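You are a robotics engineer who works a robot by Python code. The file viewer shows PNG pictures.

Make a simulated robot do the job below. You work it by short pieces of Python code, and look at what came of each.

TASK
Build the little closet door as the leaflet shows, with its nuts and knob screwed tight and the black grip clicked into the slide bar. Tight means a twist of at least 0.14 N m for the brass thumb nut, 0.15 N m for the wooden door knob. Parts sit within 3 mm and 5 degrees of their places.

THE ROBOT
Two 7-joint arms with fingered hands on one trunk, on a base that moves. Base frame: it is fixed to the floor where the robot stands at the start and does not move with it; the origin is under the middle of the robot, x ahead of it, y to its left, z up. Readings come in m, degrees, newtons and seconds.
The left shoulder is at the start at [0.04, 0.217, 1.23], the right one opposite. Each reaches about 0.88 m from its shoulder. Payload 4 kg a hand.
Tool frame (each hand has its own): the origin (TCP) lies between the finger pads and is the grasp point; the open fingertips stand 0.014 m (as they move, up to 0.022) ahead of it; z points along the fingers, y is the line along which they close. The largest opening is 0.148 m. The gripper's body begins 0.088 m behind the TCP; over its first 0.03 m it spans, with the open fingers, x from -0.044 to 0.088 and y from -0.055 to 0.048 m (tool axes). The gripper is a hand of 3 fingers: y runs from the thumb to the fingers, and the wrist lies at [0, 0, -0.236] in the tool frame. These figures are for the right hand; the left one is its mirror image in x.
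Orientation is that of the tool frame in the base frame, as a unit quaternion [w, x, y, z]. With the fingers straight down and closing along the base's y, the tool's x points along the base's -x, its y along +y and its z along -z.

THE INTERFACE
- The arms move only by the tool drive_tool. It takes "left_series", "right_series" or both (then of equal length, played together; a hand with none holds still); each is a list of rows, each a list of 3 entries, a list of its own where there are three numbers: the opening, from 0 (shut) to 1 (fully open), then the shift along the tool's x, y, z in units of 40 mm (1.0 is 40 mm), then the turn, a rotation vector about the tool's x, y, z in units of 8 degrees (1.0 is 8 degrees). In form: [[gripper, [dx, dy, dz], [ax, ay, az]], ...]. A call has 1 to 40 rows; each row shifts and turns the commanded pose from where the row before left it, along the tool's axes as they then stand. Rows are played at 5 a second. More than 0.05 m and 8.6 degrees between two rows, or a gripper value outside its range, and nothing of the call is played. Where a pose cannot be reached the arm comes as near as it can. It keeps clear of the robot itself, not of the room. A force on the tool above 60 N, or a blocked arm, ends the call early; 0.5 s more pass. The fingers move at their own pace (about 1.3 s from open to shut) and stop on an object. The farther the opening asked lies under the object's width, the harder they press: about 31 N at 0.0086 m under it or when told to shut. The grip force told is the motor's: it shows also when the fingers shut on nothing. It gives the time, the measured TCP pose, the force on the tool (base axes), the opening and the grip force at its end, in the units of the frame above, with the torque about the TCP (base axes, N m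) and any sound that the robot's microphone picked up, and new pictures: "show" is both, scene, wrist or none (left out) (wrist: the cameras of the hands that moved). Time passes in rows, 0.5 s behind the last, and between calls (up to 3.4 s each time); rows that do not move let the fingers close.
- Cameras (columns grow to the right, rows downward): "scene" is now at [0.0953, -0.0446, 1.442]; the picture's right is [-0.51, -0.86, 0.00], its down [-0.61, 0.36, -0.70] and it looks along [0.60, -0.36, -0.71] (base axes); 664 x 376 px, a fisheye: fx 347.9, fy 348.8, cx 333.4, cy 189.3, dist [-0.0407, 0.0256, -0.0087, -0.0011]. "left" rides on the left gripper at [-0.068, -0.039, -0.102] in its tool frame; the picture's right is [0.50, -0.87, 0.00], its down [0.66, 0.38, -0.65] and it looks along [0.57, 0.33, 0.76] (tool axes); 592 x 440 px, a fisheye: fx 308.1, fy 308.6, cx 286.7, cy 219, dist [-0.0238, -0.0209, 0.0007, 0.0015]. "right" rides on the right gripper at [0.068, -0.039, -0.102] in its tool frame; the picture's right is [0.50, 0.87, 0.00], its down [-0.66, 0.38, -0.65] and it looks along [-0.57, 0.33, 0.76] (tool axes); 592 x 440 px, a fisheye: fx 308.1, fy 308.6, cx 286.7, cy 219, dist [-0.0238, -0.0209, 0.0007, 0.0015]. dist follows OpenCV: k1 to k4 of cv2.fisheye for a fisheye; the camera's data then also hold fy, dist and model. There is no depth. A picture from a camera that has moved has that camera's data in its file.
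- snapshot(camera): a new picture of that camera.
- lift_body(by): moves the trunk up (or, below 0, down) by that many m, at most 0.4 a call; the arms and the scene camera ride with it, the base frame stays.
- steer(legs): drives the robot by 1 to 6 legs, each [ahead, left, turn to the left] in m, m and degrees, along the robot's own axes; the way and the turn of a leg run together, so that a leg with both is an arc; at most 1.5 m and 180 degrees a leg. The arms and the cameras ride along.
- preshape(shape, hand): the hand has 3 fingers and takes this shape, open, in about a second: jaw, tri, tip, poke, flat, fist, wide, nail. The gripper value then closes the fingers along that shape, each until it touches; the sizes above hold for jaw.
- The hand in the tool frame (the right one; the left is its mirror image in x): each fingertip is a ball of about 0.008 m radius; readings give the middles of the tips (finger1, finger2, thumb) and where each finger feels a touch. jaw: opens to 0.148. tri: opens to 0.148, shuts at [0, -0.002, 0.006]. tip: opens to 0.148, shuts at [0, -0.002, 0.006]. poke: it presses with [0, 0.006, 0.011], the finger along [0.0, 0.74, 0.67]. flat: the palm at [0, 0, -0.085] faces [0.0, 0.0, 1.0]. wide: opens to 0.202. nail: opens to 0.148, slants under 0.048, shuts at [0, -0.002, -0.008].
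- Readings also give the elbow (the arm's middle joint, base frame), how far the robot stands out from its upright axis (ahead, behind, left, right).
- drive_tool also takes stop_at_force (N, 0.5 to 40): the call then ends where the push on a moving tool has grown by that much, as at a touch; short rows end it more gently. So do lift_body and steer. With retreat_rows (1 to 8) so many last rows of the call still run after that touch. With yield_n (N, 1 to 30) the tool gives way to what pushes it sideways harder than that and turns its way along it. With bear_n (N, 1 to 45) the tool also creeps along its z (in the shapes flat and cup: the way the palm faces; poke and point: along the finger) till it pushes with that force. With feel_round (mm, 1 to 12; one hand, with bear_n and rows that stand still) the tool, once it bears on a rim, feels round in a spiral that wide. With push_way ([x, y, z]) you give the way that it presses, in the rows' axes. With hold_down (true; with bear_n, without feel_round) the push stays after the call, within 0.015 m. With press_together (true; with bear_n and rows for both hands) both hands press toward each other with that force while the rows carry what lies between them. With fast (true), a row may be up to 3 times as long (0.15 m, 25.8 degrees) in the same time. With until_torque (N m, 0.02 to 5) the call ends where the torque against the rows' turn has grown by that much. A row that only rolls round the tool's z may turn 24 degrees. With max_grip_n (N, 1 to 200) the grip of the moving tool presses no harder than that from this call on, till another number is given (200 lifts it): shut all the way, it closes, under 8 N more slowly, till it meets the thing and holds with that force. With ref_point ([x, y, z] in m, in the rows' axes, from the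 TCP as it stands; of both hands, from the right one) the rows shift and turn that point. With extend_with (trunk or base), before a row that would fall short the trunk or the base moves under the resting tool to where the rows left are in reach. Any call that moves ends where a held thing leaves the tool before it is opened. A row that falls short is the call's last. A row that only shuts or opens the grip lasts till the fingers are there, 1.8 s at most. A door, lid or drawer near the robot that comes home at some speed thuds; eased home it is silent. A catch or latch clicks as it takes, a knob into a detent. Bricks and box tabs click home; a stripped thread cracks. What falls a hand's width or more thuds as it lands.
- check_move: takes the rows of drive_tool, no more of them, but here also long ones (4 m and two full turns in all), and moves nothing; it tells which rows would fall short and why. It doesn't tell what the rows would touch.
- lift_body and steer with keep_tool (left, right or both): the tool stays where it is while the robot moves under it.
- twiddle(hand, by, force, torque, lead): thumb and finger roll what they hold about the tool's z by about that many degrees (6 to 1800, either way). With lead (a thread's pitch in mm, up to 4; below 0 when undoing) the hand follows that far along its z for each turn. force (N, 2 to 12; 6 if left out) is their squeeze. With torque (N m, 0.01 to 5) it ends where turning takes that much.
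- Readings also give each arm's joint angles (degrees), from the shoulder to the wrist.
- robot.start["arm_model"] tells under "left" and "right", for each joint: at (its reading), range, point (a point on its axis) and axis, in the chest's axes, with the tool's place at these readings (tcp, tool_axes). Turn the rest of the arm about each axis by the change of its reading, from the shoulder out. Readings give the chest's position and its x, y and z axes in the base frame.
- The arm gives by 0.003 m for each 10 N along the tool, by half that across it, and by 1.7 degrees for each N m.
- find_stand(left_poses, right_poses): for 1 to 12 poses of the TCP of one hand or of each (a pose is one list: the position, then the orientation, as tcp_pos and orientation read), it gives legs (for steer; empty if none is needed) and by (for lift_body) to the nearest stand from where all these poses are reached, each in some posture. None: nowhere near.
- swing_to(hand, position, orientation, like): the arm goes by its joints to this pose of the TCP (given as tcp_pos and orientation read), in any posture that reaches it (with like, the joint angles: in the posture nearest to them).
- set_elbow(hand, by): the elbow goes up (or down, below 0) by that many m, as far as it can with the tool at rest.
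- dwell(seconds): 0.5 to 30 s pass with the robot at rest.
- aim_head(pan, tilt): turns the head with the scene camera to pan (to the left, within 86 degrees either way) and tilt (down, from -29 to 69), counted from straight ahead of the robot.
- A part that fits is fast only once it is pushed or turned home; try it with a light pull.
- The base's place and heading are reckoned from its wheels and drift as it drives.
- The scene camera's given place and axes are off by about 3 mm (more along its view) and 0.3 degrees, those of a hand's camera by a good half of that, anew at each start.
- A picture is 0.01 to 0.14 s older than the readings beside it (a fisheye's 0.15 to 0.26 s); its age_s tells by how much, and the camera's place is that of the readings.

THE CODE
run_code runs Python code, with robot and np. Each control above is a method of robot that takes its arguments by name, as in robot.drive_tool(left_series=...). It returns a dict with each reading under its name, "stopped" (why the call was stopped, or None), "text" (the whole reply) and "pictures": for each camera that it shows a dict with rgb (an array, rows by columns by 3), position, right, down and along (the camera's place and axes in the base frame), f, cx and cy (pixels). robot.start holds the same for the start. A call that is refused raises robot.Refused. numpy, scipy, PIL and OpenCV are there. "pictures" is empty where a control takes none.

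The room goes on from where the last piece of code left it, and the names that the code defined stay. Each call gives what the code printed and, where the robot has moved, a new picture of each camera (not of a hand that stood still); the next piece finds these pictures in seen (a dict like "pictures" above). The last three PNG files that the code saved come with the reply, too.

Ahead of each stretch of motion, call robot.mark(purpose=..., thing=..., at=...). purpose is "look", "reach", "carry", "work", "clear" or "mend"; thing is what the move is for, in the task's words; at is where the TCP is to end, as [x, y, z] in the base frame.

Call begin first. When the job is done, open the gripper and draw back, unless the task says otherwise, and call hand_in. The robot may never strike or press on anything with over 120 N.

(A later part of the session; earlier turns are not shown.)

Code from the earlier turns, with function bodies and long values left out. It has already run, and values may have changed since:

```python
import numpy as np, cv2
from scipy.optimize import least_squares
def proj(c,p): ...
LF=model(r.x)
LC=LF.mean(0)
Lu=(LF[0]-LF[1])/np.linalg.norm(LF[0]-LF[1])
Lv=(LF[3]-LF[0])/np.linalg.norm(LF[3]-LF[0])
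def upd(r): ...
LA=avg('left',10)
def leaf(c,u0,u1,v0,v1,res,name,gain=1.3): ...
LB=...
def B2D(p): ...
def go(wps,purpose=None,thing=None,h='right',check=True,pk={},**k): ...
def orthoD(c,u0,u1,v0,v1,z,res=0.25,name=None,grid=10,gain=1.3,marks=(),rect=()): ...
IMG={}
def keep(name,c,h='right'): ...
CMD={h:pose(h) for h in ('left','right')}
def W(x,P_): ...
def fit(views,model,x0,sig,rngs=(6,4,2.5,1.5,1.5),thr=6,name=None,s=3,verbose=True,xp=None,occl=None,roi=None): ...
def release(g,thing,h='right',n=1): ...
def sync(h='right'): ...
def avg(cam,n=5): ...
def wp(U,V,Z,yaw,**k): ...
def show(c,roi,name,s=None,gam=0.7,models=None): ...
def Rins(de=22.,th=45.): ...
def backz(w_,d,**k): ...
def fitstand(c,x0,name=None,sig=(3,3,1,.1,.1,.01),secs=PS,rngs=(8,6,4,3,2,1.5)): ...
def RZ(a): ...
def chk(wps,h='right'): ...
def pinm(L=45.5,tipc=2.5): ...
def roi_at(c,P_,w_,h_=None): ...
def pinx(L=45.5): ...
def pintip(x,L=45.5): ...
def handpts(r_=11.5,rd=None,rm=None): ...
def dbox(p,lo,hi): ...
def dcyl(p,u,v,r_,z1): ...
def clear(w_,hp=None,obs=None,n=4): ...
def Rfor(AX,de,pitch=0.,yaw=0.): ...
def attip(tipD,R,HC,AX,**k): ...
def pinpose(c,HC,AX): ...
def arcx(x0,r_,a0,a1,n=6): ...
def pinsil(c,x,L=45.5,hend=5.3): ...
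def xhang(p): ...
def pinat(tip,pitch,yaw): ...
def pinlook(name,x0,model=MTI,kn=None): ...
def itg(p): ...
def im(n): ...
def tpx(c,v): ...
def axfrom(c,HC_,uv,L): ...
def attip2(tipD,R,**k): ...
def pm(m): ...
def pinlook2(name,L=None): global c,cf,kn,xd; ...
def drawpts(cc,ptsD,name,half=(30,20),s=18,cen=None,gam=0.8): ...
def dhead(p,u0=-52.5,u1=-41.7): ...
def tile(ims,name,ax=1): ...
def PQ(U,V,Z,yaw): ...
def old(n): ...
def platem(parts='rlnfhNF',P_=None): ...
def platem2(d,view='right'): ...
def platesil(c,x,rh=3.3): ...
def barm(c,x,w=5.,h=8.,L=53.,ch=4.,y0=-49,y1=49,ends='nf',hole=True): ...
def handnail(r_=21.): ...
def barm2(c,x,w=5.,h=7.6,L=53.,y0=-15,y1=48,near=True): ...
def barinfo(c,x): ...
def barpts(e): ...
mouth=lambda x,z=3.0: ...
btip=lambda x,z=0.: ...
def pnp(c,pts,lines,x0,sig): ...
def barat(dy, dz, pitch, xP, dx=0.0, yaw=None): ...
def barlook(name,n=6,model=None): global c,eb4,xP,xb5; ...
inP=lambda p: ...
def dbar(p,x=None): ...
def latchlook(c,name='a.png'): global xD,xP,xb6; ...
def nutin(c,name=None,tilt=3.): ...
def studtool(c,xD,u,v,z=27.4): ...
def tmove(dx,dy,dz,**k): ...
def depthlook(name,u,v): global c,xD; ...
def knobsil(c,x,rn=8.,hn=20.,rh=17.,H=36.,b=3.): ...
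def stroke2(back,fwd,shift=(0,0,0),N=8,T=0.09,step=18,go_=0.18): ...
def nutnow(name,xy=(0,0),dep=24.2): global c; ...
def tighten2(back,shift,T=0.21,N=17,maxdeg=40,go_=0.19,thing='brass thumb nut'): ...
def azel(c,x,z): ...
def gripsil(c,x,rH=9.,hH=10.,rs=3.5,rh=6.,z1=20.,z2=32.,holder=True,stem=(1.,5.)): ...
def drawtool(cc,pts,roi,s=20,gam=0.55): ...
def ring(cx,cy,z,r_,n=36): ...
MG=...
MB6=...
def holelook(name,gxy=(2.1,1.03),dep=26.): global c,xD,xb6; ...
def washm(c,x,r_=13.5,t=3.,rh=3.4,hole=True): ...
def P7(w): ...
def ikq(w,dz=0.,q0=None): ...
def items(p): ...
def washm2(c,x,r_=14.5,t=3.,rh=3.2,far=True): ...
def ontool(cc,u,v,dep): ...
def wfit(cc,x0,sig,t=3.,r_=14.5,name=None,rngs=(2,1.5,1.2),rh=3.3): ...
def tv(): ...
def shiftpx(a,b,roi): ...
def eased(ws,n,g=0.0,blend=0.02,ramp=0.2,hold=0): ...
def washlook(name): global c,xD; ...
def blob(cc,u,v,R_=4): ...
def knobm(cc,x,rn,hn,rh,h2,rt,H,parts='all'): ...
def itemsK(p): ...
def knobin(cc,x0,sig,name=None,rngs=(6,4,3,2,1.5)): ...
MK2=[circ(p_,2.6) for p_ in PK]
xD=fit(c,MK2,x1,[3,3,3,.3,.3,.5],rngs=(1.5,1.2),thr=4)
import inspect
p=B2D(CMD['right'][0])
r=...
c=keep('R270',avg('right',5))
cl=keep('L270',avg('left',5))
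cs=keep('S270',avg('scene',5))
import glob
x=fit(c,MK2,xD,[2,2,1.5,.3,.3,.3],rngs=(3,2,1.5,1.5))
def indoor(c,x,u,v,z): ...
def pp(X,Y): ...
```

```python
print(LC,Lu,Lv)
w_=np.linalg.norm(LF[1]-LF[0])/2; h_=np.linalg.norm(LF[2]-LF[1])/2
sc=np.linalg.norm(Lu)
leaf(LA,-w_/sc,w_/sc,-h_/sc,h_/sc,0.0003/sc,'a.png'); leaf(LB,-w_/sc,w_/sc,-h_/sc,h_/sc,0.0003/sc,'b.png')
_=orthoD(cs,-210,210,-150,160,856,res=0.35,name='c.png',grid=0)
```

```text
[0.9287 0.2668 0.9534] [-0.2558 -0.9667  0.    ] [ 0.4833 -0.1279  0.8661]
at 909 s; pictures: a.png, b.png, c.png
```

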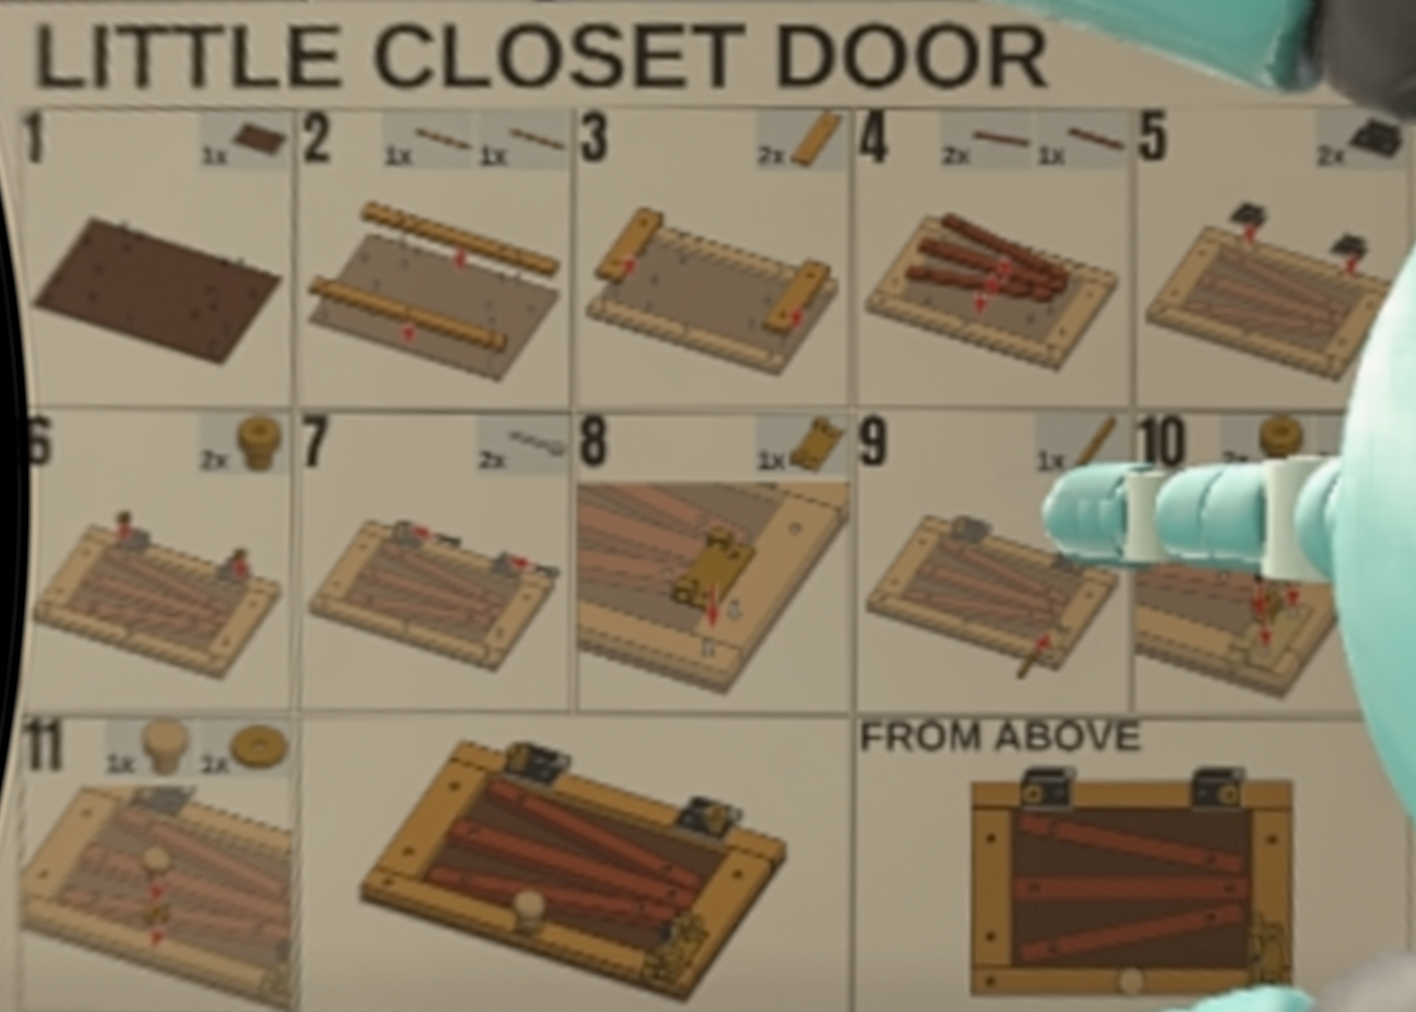

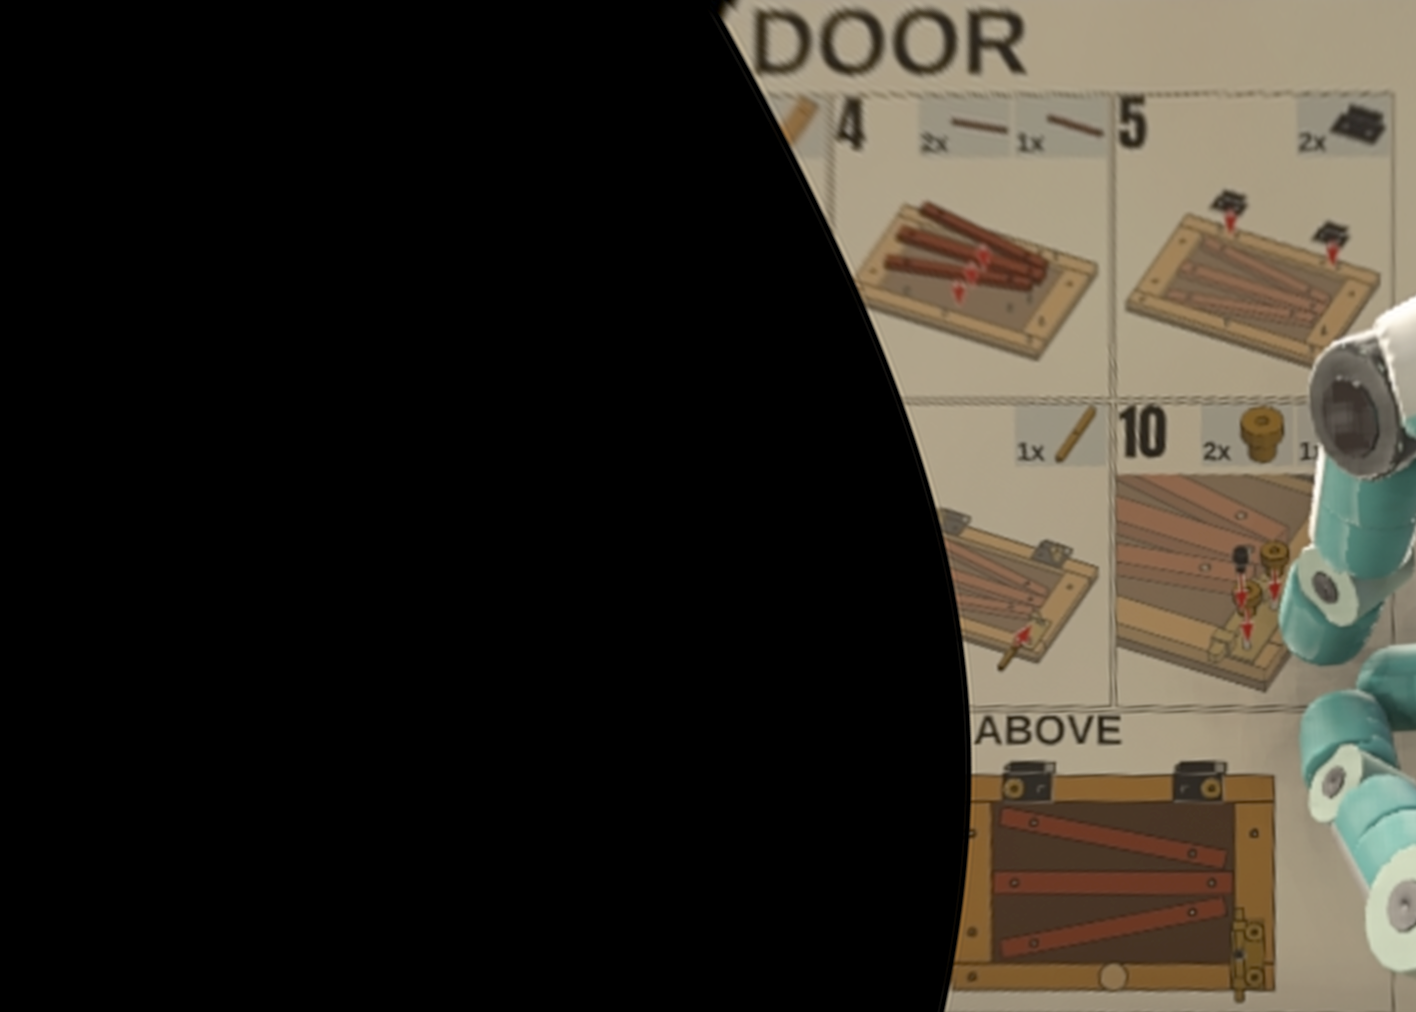

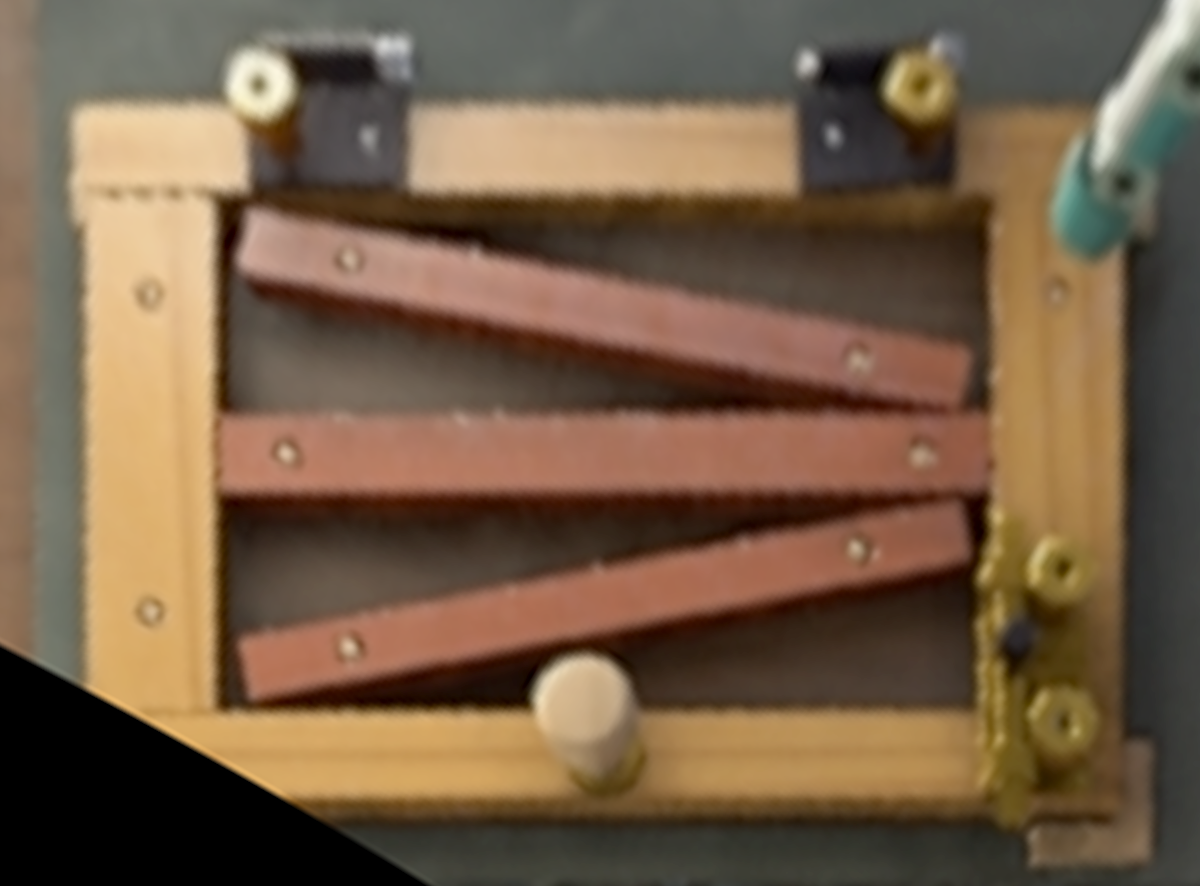

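Request:
hand_in()

```text
Handed in.
```

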